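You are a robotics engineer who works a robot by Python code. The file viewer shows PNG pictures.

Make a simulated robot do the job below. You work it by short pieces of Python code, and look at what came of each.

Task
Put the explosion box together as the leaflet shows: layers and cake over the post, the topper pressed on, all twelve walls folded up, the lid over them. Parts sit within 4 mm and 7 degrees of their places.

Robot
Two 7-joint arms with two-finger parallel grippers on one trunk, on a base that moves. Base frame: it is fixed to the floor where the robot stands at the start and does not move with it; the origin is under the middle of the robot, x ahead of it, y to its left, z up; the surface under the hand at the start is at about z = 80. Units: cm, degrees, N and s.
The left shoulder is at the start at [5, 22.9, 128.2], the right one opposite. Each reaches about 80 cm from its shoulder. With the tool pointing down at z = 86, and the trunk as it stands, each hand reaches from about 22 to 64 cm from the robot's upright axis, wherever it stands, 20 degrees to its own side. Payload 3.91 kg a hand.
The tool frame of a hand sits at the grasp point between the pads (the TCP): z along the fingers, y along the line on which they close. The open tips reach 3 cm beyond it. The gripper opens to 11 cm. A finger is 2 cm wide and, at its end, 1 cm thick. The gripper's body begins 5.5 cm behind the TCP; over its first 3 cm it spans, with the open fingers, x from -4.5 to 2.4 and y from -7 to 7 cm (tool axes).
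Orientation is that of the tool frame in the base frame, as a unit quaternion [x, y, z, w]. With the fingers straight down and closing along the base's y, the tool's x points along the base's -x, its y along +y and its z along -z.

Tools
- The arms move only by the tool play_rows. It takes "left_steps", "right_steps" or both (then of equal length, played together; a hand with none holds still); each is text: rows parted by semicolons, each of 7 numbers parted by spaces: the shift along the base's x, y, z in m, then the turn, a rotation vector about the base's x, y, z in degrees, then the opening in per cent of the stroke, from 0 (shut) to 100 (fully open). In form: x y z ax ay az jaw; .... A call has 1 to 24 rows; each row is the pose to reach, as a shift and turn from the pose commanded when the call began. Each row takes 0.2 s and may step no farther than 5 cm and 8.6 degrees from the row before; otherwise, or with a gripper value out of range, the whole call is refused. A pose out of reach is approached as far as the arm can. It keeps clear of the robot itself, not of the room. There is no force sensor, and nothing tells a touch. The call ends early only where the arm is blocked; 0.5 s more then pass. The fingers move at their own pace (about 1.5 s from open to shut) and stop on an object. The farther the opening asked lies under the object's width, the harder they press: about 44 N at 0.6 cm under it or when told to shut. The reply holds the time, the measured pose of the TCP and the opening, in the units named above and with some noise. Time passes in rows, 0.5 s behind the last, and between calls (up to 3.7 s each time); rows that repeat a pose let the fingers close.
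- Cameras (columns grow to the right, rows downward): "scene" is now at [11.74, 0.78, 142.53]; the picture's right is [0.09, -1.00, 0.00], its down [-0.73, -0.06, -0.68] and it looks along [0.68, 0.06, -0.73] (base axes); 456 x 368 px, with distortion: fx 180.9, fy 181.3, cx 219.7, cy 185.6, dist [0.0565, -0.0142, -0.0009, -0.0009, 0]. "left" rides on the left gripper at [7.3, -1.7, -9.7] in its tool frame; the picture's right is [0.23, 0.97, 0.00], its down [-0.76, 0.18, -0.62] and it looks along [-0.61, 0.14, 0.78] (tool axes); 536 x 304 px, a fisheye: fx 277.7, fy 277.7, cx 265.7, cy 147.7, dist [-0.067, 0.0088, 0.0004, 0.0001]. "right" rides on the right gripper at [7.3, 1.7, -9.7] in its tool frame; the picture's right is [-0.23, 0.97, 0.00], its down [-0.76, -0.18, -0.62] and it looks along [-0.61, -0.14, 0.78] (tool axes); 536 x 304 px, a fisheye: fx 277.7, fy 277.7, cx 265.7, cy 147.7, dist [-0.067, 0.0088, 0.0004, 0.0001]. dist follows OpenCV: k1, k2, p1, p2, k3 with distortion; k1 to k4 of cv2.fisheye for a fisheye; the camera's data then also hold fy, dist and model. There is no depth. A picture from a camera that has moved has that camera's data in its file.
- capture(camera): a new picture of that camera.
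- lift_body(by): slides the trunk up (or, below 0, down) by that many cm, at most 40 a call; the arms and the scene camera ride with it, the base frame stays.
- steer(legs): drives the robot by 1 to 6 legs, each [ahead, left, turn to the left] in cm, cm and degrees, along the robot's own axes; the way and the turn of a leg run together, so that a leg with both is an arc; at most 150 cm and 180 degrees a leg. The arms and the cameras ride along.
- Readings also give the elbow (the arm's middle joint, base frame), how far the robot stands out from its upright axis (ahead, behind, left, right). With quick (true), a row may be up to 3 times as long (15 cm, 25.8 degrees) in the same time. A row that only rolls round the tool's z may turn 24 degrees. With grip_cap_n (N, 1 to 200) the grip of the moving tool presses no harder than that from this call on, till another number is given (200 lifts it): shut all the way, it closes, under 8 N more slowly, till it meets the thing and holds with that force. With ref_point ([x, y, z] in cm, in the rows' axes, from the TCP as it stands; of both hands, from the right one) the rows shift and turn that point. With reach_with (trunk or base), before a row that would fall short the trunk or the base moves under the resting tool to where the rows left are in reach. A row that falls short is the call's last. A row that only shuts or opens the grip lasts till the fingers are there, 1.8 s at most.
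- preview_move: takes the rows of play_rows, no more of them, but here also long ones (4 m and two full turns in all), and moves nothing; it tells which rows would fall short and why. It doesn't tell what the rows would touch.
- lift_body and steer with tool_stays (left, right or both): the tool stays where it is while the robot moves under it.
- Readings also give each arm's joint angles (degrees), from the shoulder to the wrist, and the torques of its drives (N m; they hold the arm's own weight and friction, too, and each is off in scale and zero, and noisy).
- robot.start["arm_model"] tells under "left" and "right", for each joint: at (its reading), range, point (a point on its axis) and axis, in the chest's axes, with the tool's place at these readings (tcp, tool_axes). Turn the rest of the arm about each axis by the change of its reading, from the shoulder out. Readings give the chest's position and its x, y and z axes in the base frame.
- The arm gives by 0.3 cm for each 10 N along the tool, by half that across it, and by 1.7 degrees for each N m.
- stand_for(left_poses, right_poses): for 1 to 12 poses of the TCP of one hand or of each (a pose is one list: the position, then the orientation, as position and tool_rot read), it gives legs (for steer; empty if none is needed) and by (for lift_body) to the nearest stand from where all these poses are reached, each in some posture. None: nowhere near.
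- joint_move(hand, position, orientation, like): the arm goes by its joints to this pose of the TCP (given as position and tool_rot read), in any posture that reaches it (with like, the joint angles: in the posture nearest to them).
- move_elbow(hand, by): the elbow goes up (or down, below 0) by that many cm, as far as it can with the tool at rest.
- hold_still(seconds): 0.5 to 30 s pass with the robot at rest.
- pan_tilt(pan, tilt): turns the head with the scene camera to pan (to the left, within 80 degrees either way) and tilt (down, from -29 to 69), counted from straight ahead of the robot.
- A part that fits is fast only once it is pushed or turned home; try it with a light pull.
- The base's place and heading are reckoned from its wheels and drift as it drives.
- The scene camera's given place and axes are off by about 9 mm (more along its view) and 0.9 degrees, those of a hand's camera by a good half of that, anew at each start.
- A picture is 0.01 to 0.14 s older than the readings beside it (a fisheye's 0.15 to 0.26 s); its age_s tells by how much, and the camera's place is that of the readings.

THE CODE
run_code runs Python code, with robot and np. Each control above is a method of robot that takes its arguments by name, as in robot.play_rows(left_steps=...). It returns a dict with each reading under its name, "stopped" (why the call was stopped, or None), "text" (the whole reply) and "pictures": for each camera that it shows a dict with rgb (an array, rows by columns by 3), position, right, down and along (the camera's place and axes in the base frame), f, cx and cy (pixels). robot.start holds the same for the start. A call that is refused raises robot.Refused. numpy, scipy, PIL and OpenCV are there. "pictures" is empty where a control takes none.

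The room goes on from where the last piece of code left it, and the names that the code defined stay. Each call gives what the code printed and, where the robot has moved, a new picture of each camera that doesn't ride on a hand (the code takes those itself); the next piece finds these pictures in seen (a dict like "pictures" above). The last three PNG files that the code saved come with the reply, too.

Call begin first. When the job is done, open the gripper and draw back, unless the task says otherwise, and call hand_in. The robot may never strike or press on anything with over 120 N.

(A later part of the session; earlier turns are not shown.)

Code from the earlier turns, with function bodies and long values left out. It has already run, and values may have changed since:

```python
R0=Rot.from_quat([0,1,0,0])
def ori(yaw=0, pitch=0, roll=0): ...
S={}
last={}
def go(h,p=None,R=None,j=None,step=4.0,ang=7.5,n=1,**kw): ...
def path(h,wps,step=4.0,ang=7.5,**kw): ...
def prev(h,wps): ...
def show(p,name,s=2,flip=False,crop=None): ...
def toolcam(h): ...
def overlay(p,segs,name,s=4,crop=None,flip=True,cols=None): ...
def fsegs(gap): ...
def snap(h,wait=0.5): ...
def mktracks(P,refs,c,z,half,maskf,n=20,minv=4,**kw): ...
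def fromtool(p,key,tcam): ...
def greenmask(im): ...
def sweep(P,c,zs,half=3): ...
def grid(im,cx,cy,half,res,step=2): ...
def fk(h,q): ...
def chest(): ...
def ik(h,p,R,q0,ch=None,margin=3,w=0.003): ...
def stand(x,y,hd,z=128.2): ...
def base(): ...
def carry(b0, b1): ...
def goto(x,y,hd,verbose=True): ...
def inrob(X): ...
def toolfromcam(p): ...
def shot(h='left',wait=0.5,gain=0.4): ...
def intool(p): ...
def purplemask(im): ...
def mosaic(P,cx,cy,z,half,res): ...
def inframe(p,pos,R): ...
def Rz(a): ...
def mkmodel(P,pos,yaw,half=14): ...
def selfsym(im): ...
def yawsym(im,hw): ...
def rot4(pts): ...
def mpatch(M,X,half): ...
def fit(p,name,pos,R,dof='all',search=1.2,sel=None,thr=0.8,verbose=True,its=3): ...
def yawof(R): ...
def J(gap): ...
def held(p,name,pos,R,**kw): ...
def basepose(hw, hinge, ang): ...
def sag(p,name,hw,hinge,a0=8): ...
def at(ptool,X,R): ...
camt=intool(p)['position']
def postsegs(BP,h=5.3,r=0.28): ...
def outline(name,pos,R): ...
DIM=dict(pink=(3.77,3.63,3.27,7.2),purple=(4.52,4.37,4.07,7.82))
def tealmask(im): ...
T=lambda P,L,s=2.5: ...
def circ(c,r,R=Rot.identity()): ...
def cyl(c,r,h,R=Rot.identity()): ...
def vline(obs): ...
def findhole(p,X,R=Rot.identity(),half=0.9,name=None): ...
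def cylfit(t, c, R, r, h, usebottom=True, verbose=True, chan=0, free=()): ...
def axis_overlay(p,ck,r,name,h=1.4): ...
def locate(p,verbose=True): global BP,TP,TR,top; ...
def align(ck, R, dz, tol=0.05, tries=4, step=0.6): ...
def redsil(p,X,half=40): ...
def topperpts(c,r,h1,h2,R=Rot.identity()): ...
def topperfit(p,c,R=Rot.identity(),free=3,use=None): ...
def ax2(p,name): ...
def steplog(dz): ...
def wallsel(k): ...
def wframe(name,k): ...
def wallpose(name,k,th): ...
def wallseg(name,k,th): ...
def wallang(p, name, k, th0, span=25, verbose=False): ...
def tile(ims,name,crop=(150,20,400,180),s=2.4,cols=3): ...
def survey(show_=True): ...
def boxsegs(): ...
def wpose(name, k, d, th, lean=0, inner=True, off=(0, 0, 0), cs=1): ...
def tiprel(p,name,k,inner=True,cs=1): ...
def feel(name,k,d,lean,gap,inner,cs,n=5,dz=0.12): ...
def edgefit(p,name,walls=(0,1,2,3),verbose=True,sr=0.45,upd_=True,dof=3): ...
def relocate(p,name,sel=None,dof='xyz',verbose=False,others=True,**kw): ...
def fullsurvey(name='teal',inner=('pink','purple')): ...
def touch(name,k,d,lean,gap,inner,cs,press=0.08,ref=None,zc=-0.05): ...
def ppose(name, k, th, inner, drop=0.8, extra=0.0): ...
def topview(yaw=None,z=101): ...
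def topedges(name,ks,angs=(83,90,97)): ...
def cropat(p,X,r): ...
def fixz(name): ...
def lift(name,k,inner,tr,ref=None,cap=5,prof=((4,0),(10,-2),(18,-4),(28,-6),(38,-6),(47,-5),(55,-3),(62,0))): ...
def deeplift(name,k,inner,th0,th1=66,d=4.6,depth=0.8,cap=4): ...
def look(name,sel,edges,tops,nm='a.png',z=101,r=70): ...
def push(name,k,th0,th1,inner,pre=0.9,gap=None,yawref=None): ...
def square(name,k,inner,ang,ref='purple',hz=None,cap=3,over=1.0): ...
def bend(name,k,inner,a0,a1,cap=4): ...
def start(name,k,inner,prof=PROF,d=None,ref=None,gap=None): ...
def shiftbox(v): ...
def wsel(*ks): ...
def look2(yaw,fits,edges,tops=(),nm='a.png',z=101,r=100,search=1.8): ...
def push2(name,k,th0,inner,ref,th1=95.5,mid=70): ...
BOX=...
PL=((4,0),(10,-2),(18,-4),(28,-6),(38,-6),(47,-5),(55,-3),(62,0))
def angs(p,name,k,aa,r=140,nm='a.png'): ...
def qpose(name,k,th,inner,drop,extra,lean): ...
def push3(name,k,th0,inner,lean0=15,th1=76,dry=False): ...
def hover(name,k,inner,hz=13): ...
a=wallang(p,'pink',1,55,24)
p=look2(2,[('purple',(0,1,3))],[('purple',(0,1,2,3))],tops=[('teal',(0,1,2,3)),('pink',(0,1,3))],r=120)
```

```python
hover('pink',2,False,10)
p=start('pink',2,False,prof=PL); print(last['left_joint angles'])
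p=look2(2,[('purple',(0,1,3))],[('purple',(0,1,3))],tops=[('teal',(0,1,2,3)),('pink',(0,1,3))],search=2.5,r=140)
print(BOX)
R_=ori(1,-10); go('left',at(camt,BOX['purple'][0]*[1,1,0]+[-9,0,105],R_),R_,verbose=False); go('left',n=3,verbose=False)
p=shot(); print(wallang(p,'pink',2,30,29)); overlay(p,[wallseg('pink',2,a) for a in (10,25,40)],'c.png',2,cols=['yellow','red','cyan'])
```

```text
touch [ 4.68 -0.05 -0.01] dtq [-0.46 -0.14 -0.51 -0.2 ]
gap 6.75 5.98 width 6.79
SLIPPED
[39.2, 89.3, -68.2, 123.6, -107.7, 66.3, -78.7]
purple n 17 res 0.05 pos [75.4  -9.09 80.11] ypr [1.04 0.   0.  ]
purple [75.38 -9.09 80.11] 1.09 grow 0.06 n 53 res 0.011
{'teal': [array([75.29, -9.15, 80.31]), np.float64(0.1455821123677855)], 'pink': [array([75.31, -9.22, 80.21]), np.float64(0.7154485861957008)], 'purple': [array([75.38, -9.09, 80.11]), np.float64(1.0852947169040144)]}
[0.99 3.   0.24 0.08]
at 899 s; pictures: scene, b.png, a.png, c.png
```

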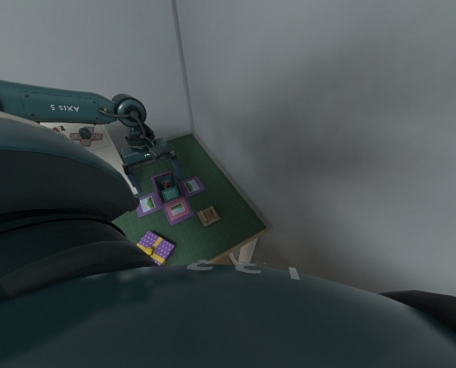

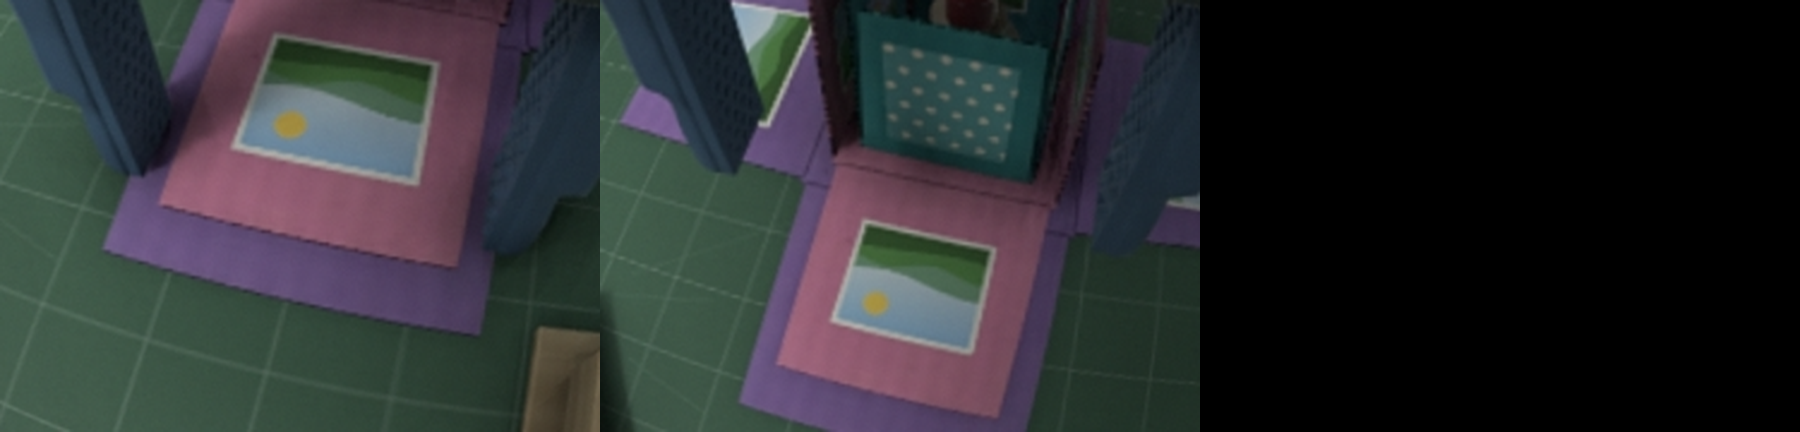

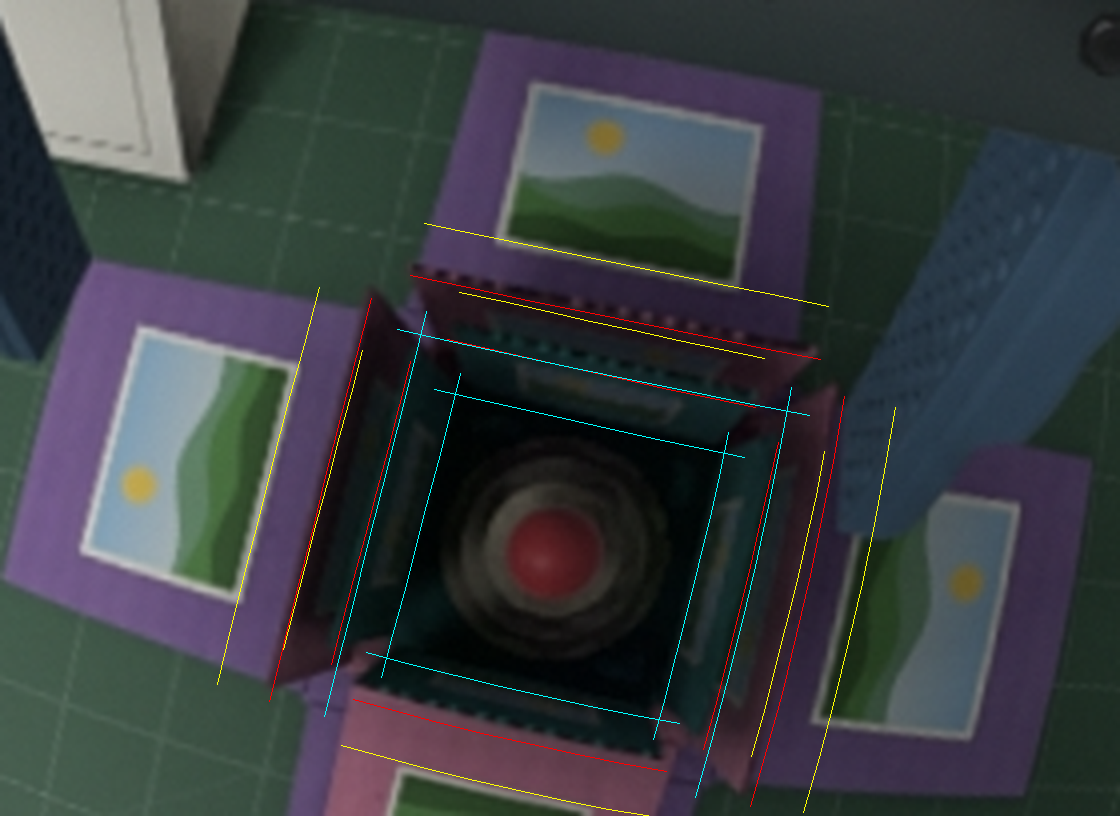

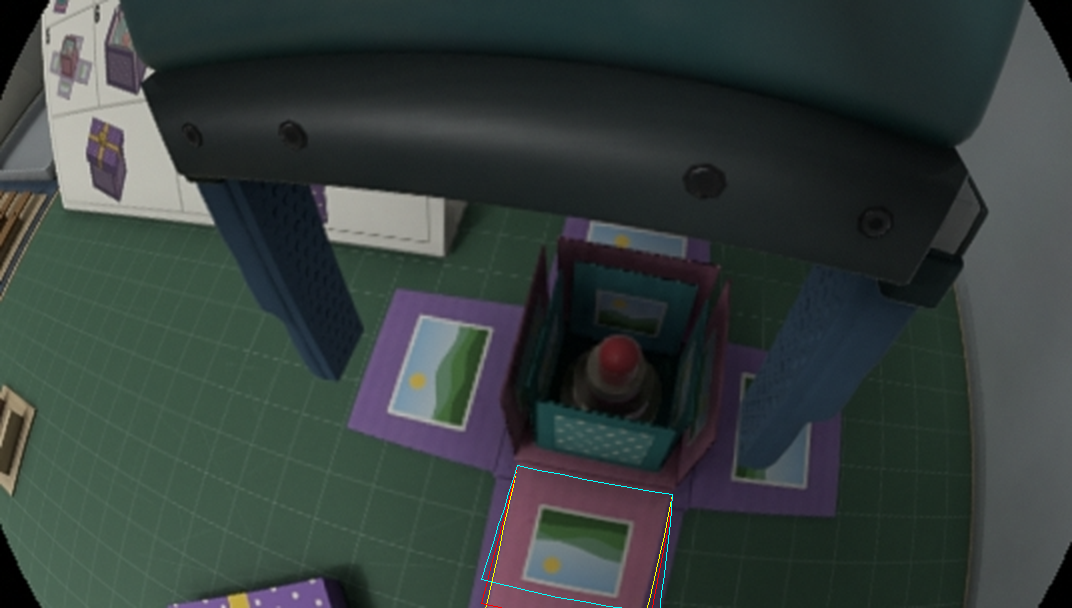

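```python
def start2(name,k,inner,prof=PL,press=0.14,cap=5,d=None,ref=None,gap=None,zc=-0.05):
    h,w0,w1,L=DIM[name]; d=d or L-2.4; wd=2*(w0+(w1-w0)*d/L); ref=ref or dict(teal='pink',pink='purple',purple='purple')[name]
    p,tr=touch(name,k,d,0,gap or wd+0.75,inner,1,ref=ref,press=press,zc=zc); ims=[p]
    pl=lift(name,k,inner,tr,ref=ref,prof=prof,cap=cap)
    if pl is not None: ims.append(pl)
    go('left',j=J(wd+1.2),verbose=False)
    go('left',S['left']['p']+[0,0,2],step=1,verbose=False)
    p=shot(); ims.append(p); tile(ims,'b.png',crop=(150,0,400,180))
    return p
def nearview(name,th0=30,span=29):
    R_=ori(1,-16); go('left',at(camt,BOX['purple'][0]*[1,1,0]+[-9,0,105],R_),R_,100,verbose=False); go('left',n=3,verbose=False)
    p=shot(); a=wallang(p,name,2,th0,span); overlay(p,[wallseg(name,2,a[1])],'c.png',2); return p,a
BOX['pink'][0][0]+=0.15; BOX['teal'][0][0]+=0.12
hover('pink',2,False,10)
p=start2('pink',2,False)
p=look2(2,[('purple',(0,1,3))],[('purple',(0,1,3))],tops=[('teal',(0,1,2,3)),('pink',(0,1,3))],search=2.5,r=140)
print(BOX)
p,a=nearview('pink'); print(a)
```

```text
touch [ 4.86 -0.03 -0.01] dtq [-1.   -0.93 -1.03 -0.15]
gap 6.72 5.64 width 6.77
SLIPPED
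purple n 17 res 0.05 pos [75.76 -9.09 80.12] ypr [1.01 0.   0.  ]
purple [75.76 -9.1  80.12] 1.08 grow 0.06 n 54 res 0.009
{'teal': [array([75.8 , -9.15, 80.32]), np.float64(0.07517442860235601)], 'pink': [array([75.84, -9.22, 80.22]), np.float64(0.6450409024302713)], 'purple': [array([75.76, -9.1 , 80.12]), np.float64(1.0785450317571392)]}
[0.99 1.   0.   0.08]
at 918 s; pictures: scene, b.png, a.png, c.png
```

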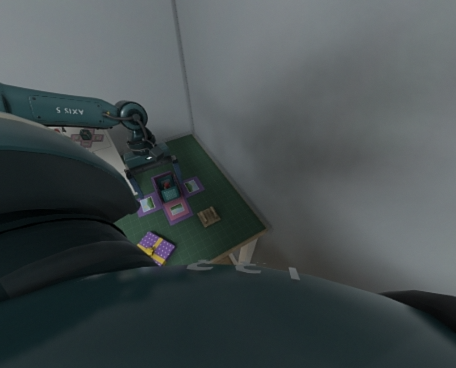

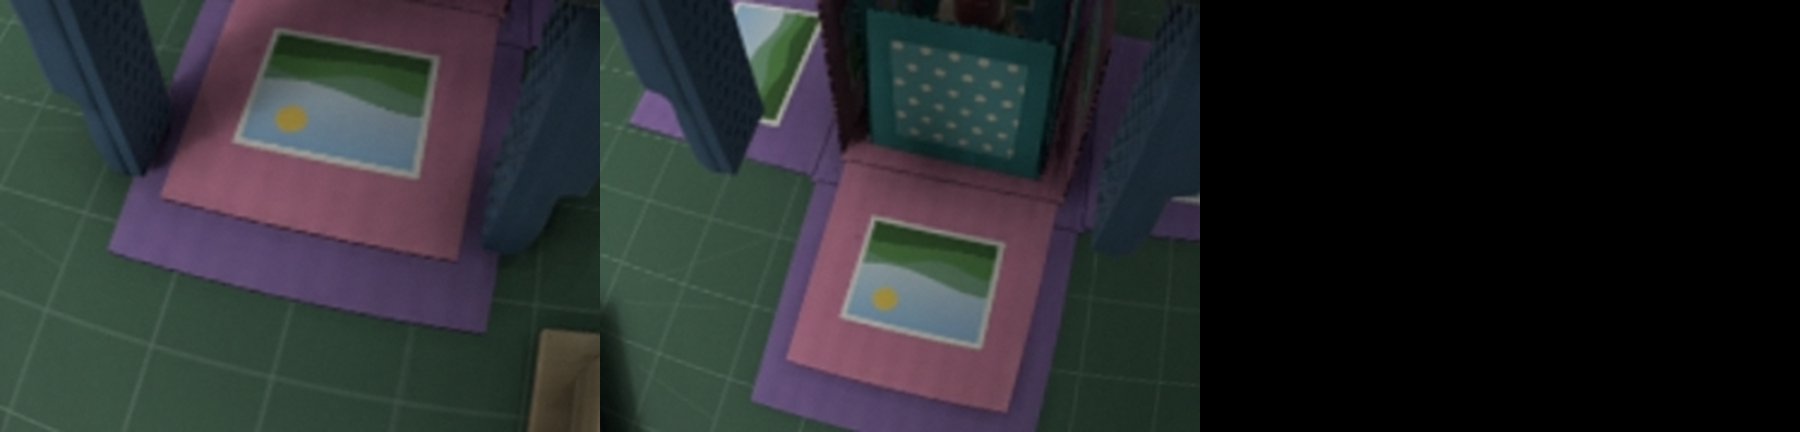

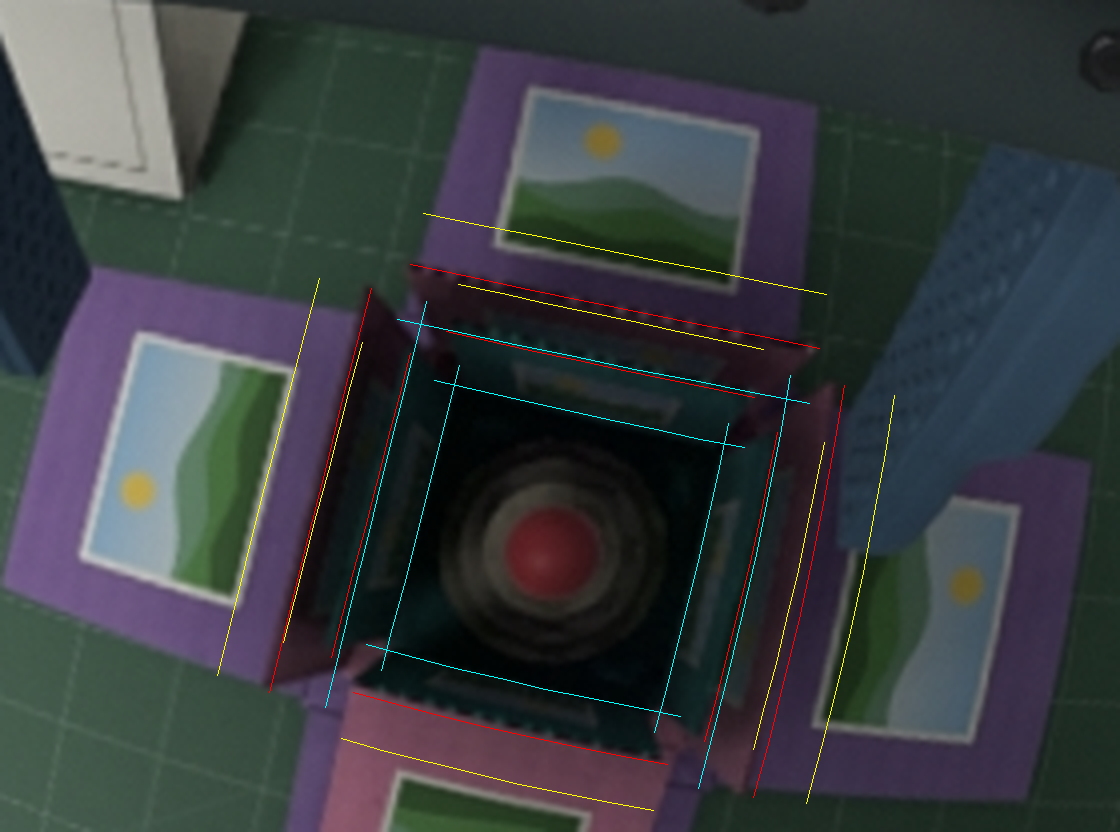

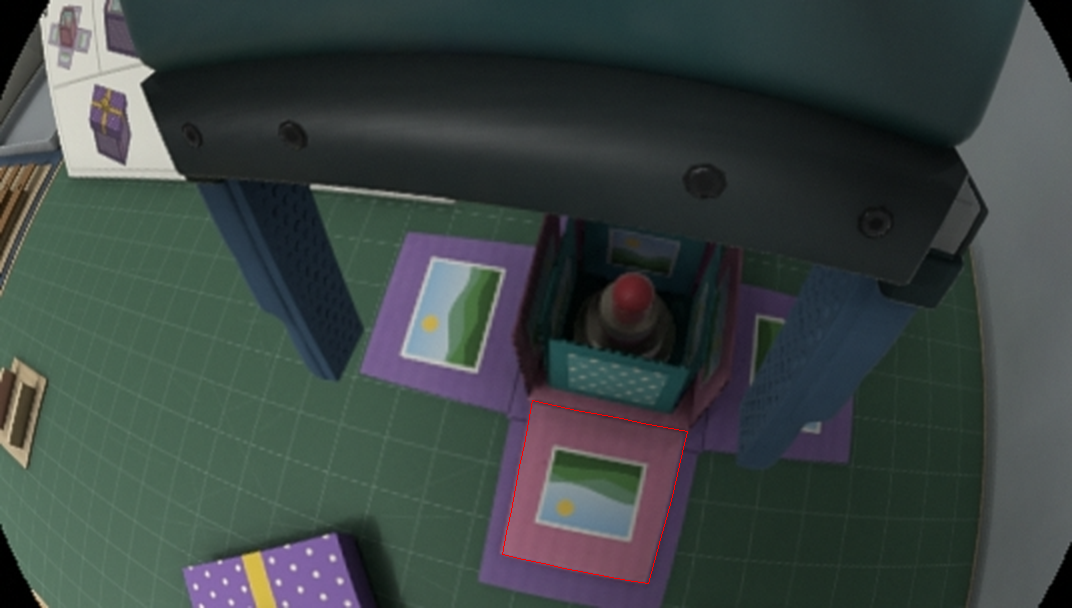

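```python
hover('pink',2,False,10)
p,tr=touch('pink',2,4.8,0,7.55,False,1,ref='purple',press=0.03)
def tipinfo(p,name,k,gap):
    H,R=wframe(name,k); pe,Re=p['est']
    print('est ypr',(Re*R0.inv()).as_euler('ZYX',degrees=True),'meas',(p['meas'][1]*R0.inv()).as_euler('ZYX',degrees=True),'cmd',(S['left']['R']*R0.inv()).as_euler('ZYX',degrees=True))
    f=fit(p,name,BOX[name][0],Rz(BOX[name][1]),'all',sel=wallsel(k),thr=0.7)
    for sx in(1,-1):
        print([np.round(R.inv().apply(pe+Re.apply([sx,sy*gap/2,3])-H),2) for sy in(1,-1)], [np.round(f[1].inv().apply(pe+Re.apply([sx,sy*gap/2,3])-f[0])[2],2) for sy in(1,-1)])
tipinfo(p,'pink',2,7.55)
show(p,'a.png',4,flip=True,crop=(150,0,400,180))
```

```text
touch [ 4.89 -0.    0.  ] dtq [ 0.26 -0.99 -0.68  0.01]
est ypr [ 0.75 -0.11  0.08] meas [ 0.8  -0.12  0.11] cmd [0.72 0.   0.  ]
pink n 6 res 0.07 pos [75.92 -9.13 80.09] ypr [ 0.01 -0.37 -0.4 ]
[array([ 6.93, -3.76,  0.  ]), array([ 6.85,  3.79, -0.01])] [np.float64(0.07), np.float64(0.0)]
[array([ 4.93, -3.78,  0.01]), array([ 4.85,  3.77, -0.01])] [np.float64(0.06), np.float64(-0.01)]
at 927 s; pictures: scene, a.png
```

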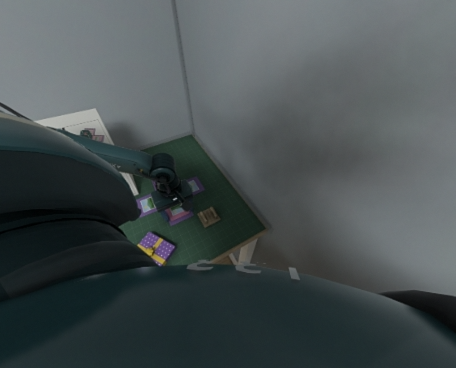

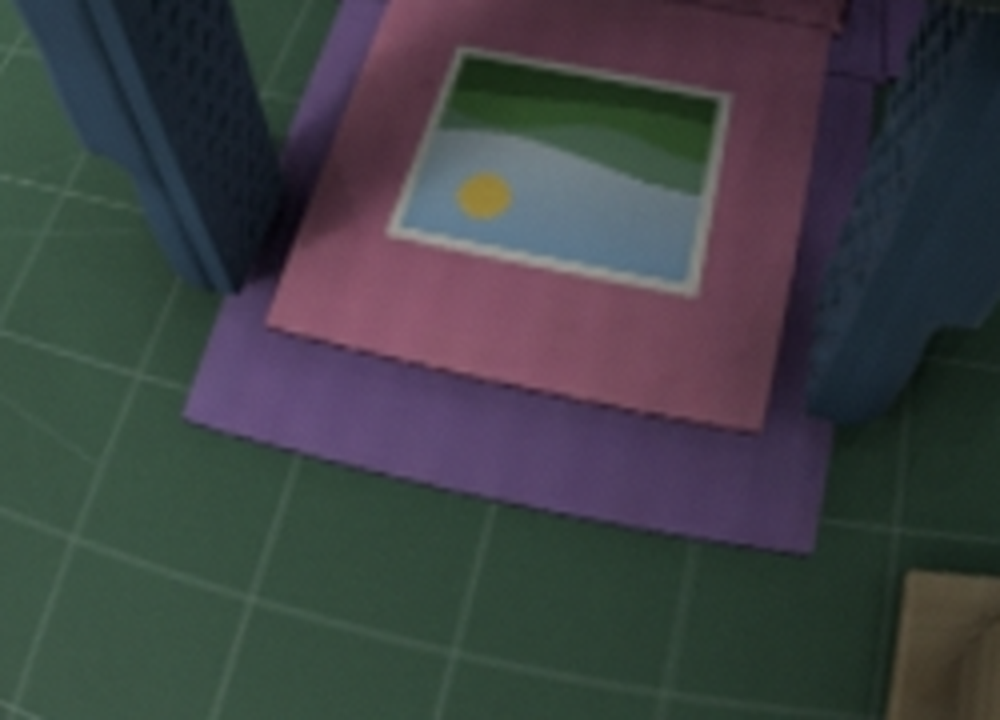

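```python
def lift2(name,k,inner,tr,ref=None,cap=5,prof=PL,dig=0.35):
    ref=ref or name; h,w0,w1,L=DIM[name]; d=tr[0]; wd=2*(w0+(w1-w0)*d/L)
    H,R=wframe(name,k); Hr,Rr=wframe(ref,k); o=Rr.inv().apply(H-Hr)
    go('left',j=J(wd-1.0),grip_cap_n=cap,verbose=False); g0=last['left_finger_gap']; t0=np.array(last['left_joint torques'])
    if abs(g0-(wd-0.1))>0.2: print('pinch gap off',g0,wd); return None
    go('left',S['left']['p']-[0,0,dig],step=0.12,verbose=False)
    p=shot(gain=0,wait=0); relocate(p,name,wallsel(k)); print('dug',tiprel(p,name,k,inner),'dtq',(np.array(last['left_joint torques'])-t0)[:4],'gap',last['left_finger_gap'])
    path('left',[(S['left']['p']+[0,0,dig],None,None)]+[(*wpose(ref,k,d,th,ln,inner,(o[0],0,o[2]-0.05+0.12*th/62),1),None) for th,ln in prof],verbose=False)
    g1=last['left_finger_gap']; print('gap',g0,g1,'width',round(wd,2))
    p=shot(gain=0,wait=0)
    if g1<g0-0.3: print('SLIPPED'); return None
    return p
def finish(name,ims):
    h,w0,w1,L=DIM[name]; wd=2*(w0+(w1-w0)*(L-2.4)/L)
    go('left',j=J(wd+1.2),verbose=False)
    go('left',S['left']['p']+[0,0,2],step=1,verbose=False)
    p=shot(); tile([i for i in ims if i is not None]+[p],'b.png',crop=(150,0,400,180))
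pl=lift2('pink',2,False,tr,ref='purple'); finish('pink',[p,pl])
p=look2(2,[('purple',(0,1,3))],[('purple',(0,1,3))],tops=[('teal',(0,1,2,3)),('pink',(0,1,3))],search=2.5,r=140)
print(BOX)
p,a=nearview('pink'); print(a)
```

```text
dug [4.92 0.02 0.01] dtq [-1.35 -1.66 -1.13 -1.01] gap 6.71
gap 6.7 5.87 width 6.77
SLIPPED
purple n 17 res 0.06 pos [76.76 -8.97 80.11] ypr [0.69 0.   0.  ]
purple [76.75 -8.98 80.11] 0.76 grow 0.06 n 52 res 0.01
{'teal': [array([76.81, -9.02, 80.31]), np.float64(-0.3129692079649339)], 'pink': [array([76.85, -9.09, 80.21]), np.float64(0.25689726586298145)], 'purple': [array([76.75, -8.98, 80.11]), np.float64(0.7554662981947959)]}
[ 0.98 23.    0.12  0.04]
at 939 s; pictures: scene, b.png, a.png, c.png
```

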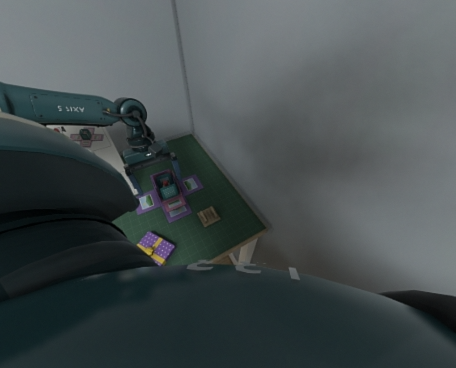

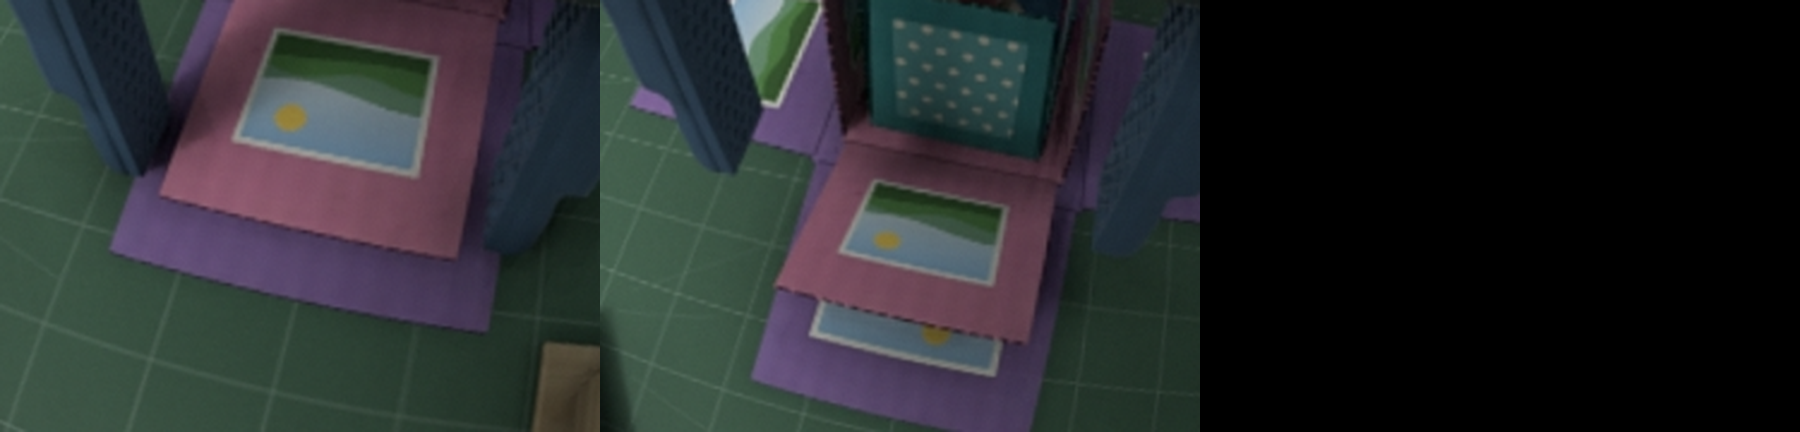

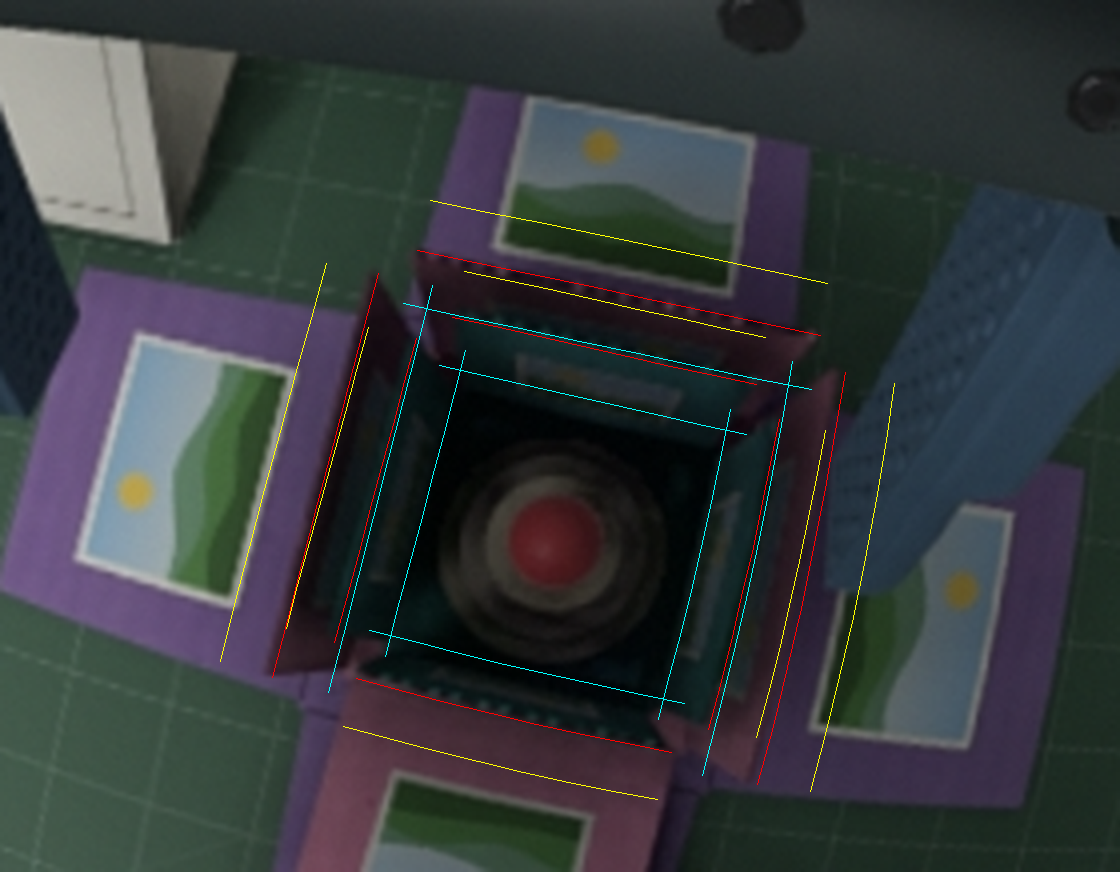

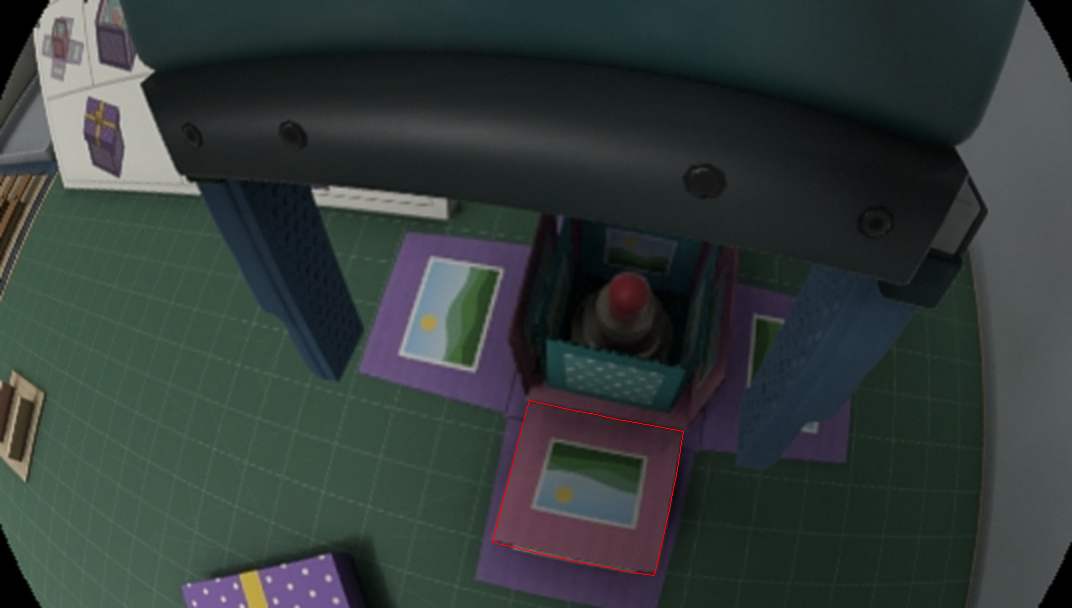

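```python
BOX['pink'][0][0]+=0.05
push3('pink',2,23,False,8,dry=True)
push3('pink',2,23,False,8)
p=look2(2,[('purple',(0,1,3))],[('purple',(0,1,3))],tops=[('teal',(0,1,2,3)),('pink',(0,1,3))],search=2.0,r=140)
a=wallang(p,'pink',2,55,24); print(a); print(BOX); angs(p,'pink',2,(55,65,75),nm='c.png')
```

```text
drop 1.6
every row is in reach
drop 1.6
purple n 17 res 0.06 pos [77.14 -9.   80.17] ypr [0.68 0.   0.  ]
purple [77.14 -9.01 80.17] 0.79 grow 0.06 n 54 res 0.013
[ 0.54 75.   -0.4   0.2 ]
{'teal': [array([77.2 , -9.05, 80.37]), np.float64(-0.3917953955965069)], 'pink': [array([77.29, -9.12, 80.27]), np.float64(0.17807107823140844)], 'purple': [array([77.14, -9.01, 80.17]), np.float64(0.7864379730621632)]}
at 954 s; pictures: scene, b.png, a.png, c.png
```

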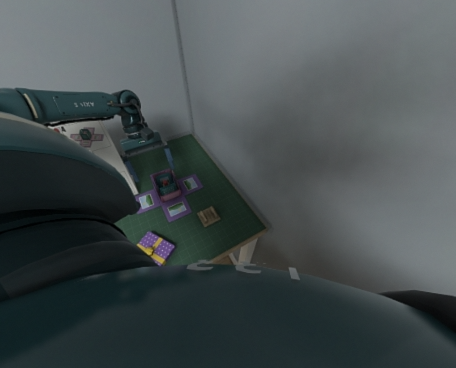

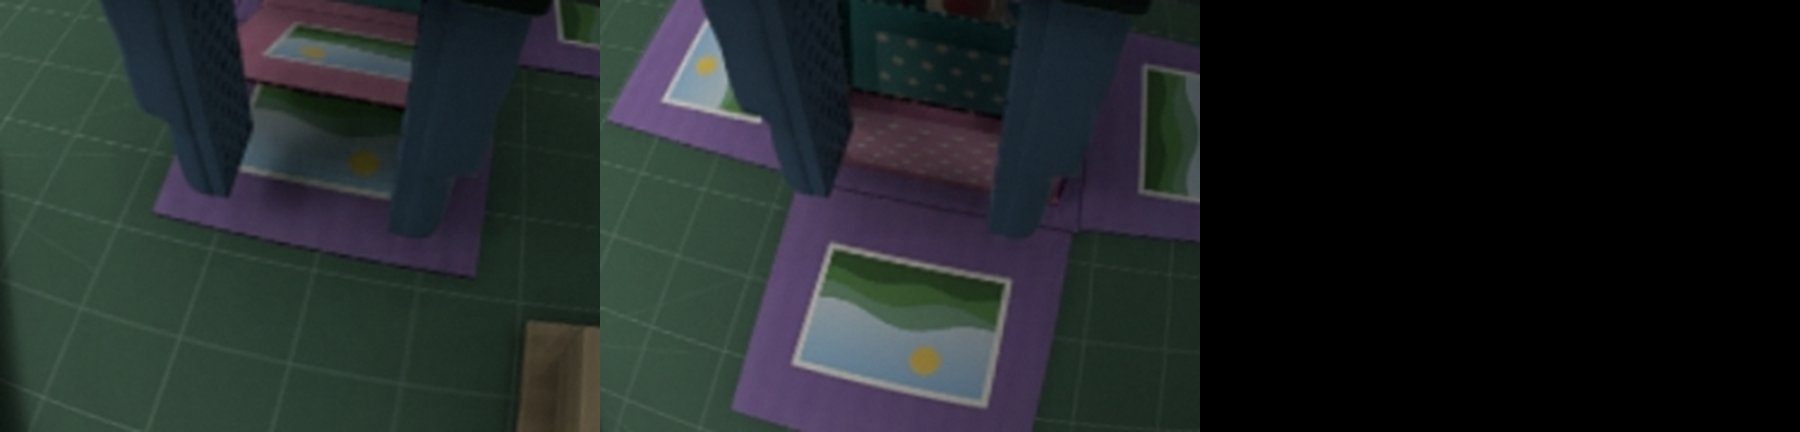

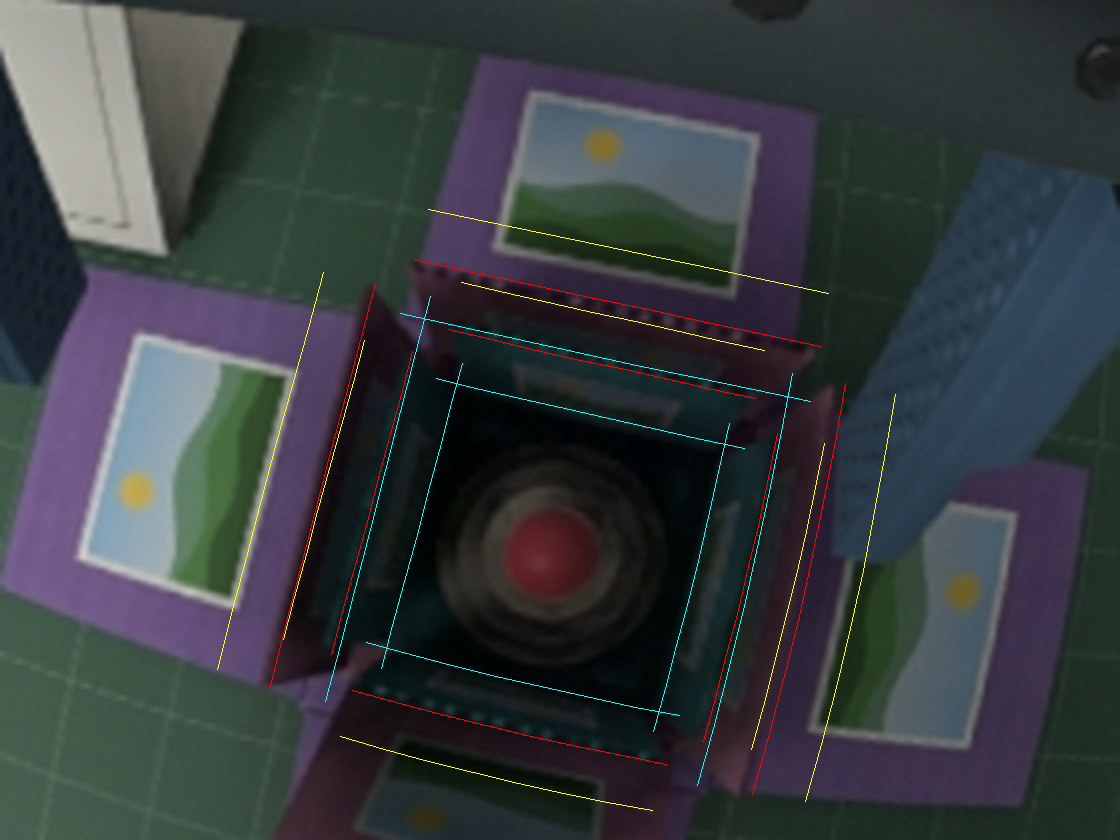

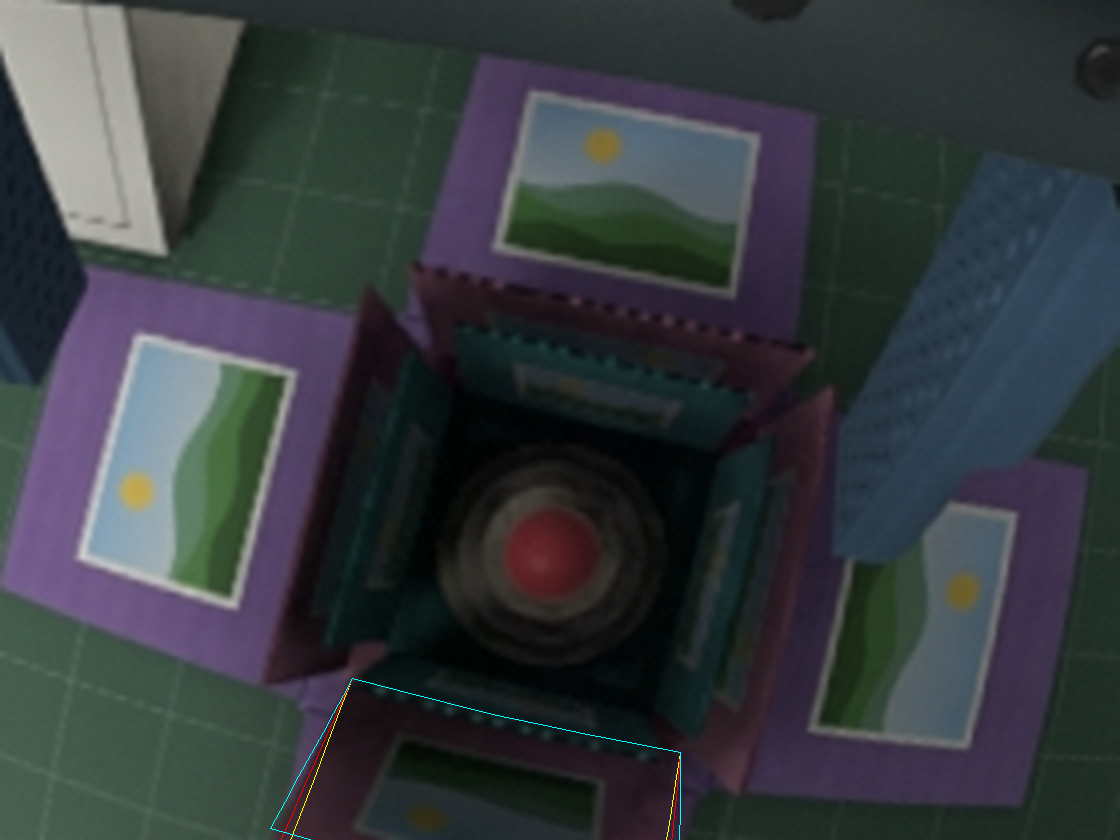

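```python
BOX['pink'][0][:2]=BOX['purple'][0][:2]+[0.1,-0.05]; BOX['pink'][1]=0.4
pp=push('pink',2,62,95.3,False,pre=0.8)
p=look2(2,[('purple',(0,1,2,3))],[('purple',(0,1,2,3))],tops=[('teal',(0,1,2,3)),('pink',(0,1,2,3))],r=120)
print(BOX)
```

```text
purple n 17 res 0.05 pos [77.1  -8.98 80.15] ypr [0.67 0.   0.  ]
purple [77.09 -8.98 80.15] 0.71 grow 0.06 n 52 res 0.011
{'teal': [array([77.17, -9.02, 80.35]), np.float64(-0.5040138921507366)], 'pink': [array([77.2 , -9.03, 80.25]), np.float64(0.28778150344577036)], 'purple': [array([77.09, -8.98, 80.15]), np.float64(0.7104545533527219)]}
at 967 s; pictures: scene, a.png
```

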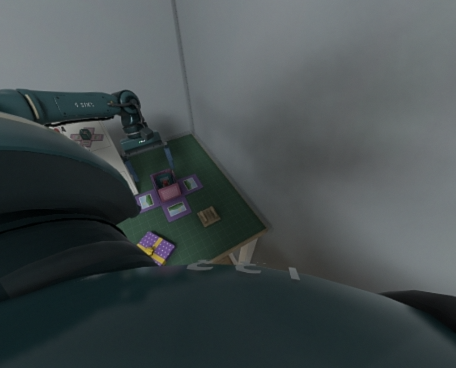

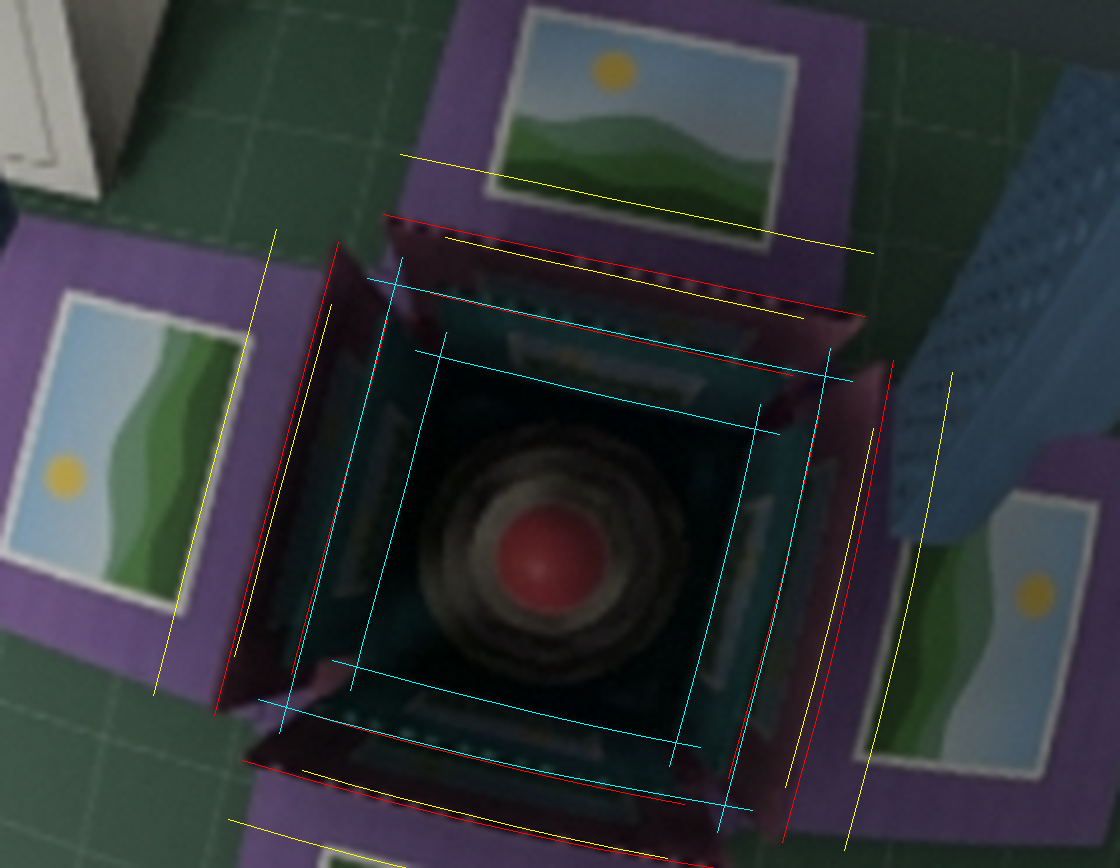

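```python
def start3(name,k,inner,prof=PL,press=0.06,dig=0.3,cap=5):
    h,w0,w1,L=DIM[name]; d=L-2.4; wd=2*(w0+(w1-w0)*d/L); ref='purple'
    p,tr=touch(name,k,d,0,wd+0.75,inner,1,ref=ref,press=press)
    pl=lift2(name,k,inner,tr,ref=ref,prof=prof,cap=cap,dig=dig); finish(name,[p,pl])
TOPS=[('teal',(0,1,2,3)),('pink',(0,1,2,3))]
prev('left',[wpose('purple',0,5.4,0,0,True,(0,0,13)),wpose('purple',0,5.4,0,0,True),wpose('purple',0,5.4,40,-6,True)])
hover('purple',0,True)
start3('purple',0,True)
p=look2(1,[('purple',(1,2,3))],[('purple',(1,2,3))],tops=TOPS,search=2.5,r=140)
print(wallang(p,'purple',0,35,34)); print(BOX)
```

```text
every row is in reach
touch [ 5.5  -0.02 -0.05] dtq [-0.77  0.2  -0.66 -0.33]
dug [ 5.51 -0.02 -0.04] dtq [-1.6  -2.99 -1.26 -0.22] gap 8.29
gap 8.29 7.24 width 8.32
SLIPPED
purple n 11 res 0.03 pos [76.55 -8.95 80.14] ypr [0.8 0.  0. ]
purple [76.54 -8.97 80.14] 0.88 grow 0.06 n 36 res 0.009
[ 0.93  5.    0.   -0.04]
{'teal': [array([76.63, -8.98, 80.34]), np.float64(-0.4119088474186239)], 'pink': [array([76.67, -9.  , 80.24]), np.float64(0.37988654817788303)], 'purple': [array([76.54, -8.97, 80.14]), np.float64(0.8757984201859573)]}
at 986 s; pictures: scene, b.png, a.png
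```

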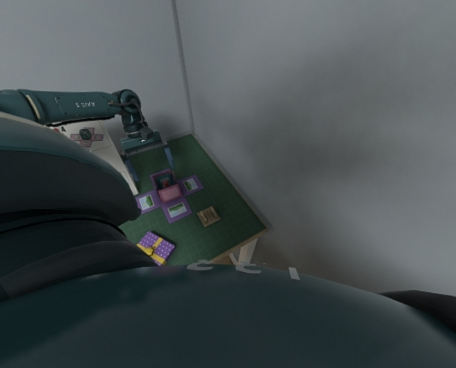

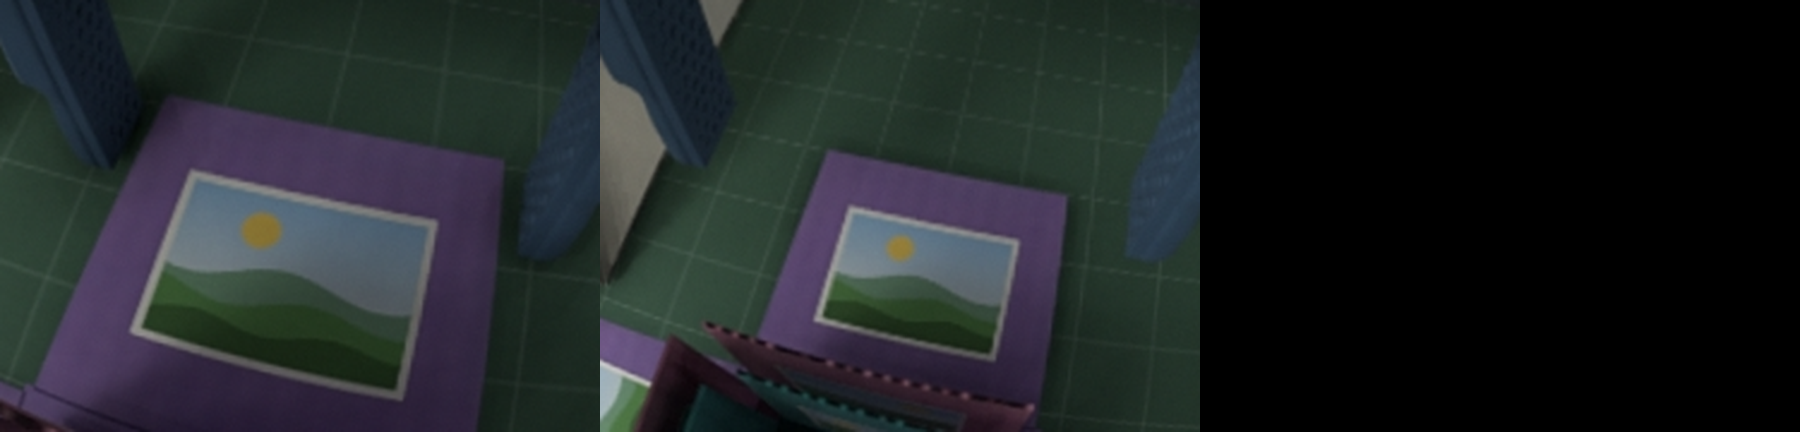

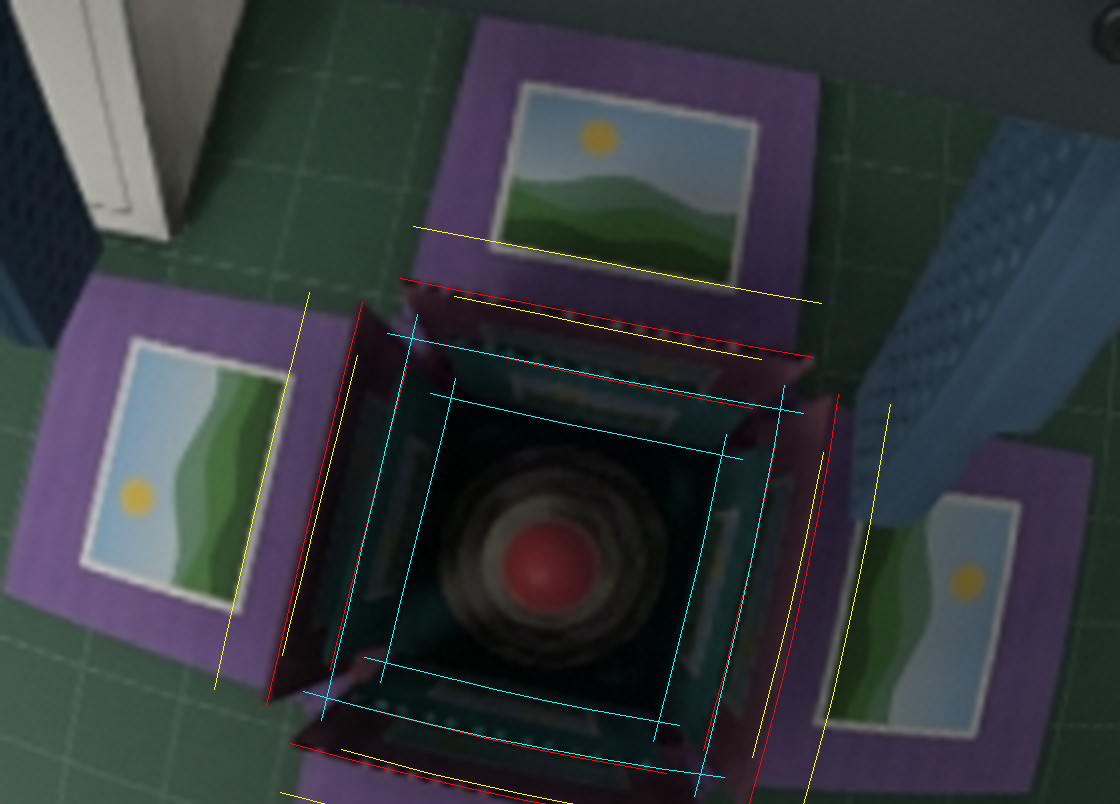

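```python
def lift3(name,k,inner,th0,l0=-12,l1=18,extra=8,cap=5,d=None,dry=False):
    h,w0,w1,L=DIM[name]; d=d or L-2.6; wd=2*(w0+(w1-w0)*d/L)
    dep=min(0.3,d*np.sin(np.radians(th0))-2*np.sin(np.radians(-l0))+0.04); thc=th0+l1-l0
    def W(th,up=0):
        t=np.radians(th-th0); return wpose(name,k,d,th,min(l0+th-th0,l1),inner,(dep*np.sin(t),0,-dep*np.cos(t)+up),1)
    if dry: prev('left',[W(th0,9),W(th0),W(thc),W(thc+extra)]); return
    go('left',*W(th0,10),J(wd+1.0),grip_cap_n=30,verbose=False); go('left',n=2,verbose=False)
    go('left',*W(th0,1.5),step=2,verbose=False); go('left',n=2,verbose=False)
    p=shot(); a=wallang(p,name,k,th0,4); print('seen',a,'dep',round(dep,2))
    go('left',*W(th0),step=0.4,verbose=False); p0=shot(gain=0)
    go('left',j=J(wd-1.0),grip_cap_n=cap,verbose=False); g0=last['left_finger_gap']
    ths=np.r_[np.linspace(th0,thc,7)[1:],thc+extra]
    path('left',[(*W(t),None) for t in ths],verbose=False)
    print('gap',g0,last['left_finger_gap'],'width',round(wd,2))
    p1=shot(gain=0,wait=0)
    go('left',j=J(wd+1.2),verbose=False)
    go('left',S['left']['p']+[0,0,3],step=1.5,verbose=False)
    p2=shot(); tile([p0,p1,p2],'b.png',crop=(130,0,420,180))
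lift3('purple',0,True,5,dry=True)
lift3('purple',0,True,5)
p=look2(1,[('purple',(1,2,3))],[('purple',(1,2,3))],tops=TOPS,search=2.5,r=140)
print(wallang(p,'purple',0,35,34)); print(BOX)
```

```text
every row is in reach
seen [0.9  3.   0.08 0.04] dep 0.08
gap 8.26 7.44 width 8.34
purple n 11 res 0.05 pos [76.08 -8.83 80.04] ypr [0.58 0.   0.  ]
purple [76.08 -8.84 80.04] 0.7 grow 0.06 n 37 res 0.008
[ 0.93  7.    0.   -0.04]
{'teal': [array([76.17, -8.85, 80.24]), np.float64(-0.7080105688467209)], 'pink': [array([76.21, -8.86, 80.14]), np.float64(0.08378482674978605)], 'purple': [array([76.08, -8.84, 80.04]), np.float64(0.7009674535360514)]}
at 1000 s; pictures: scene, a.png
```

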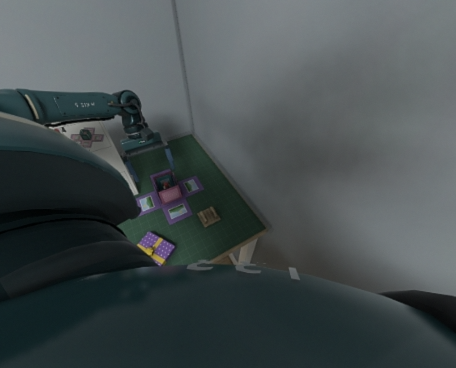

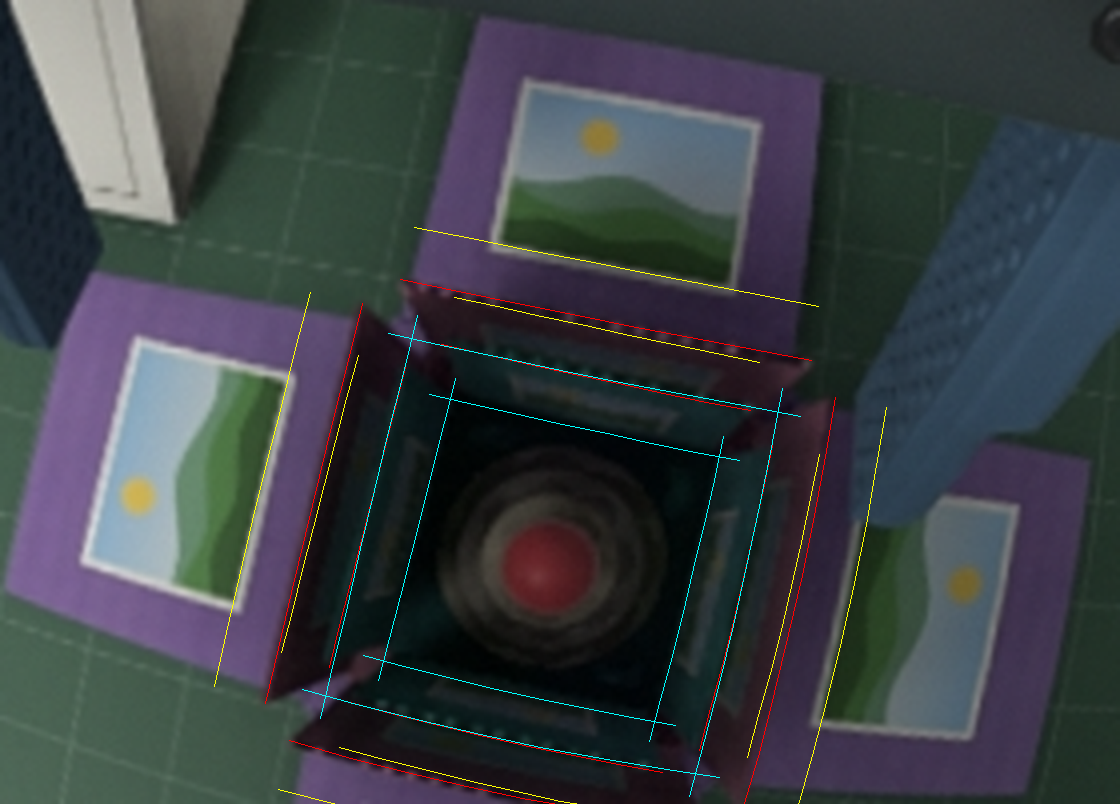

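View b.png

```text
The path b.png is not an absolute path, it should start with `/`. Maybe you meant /b.png?
```

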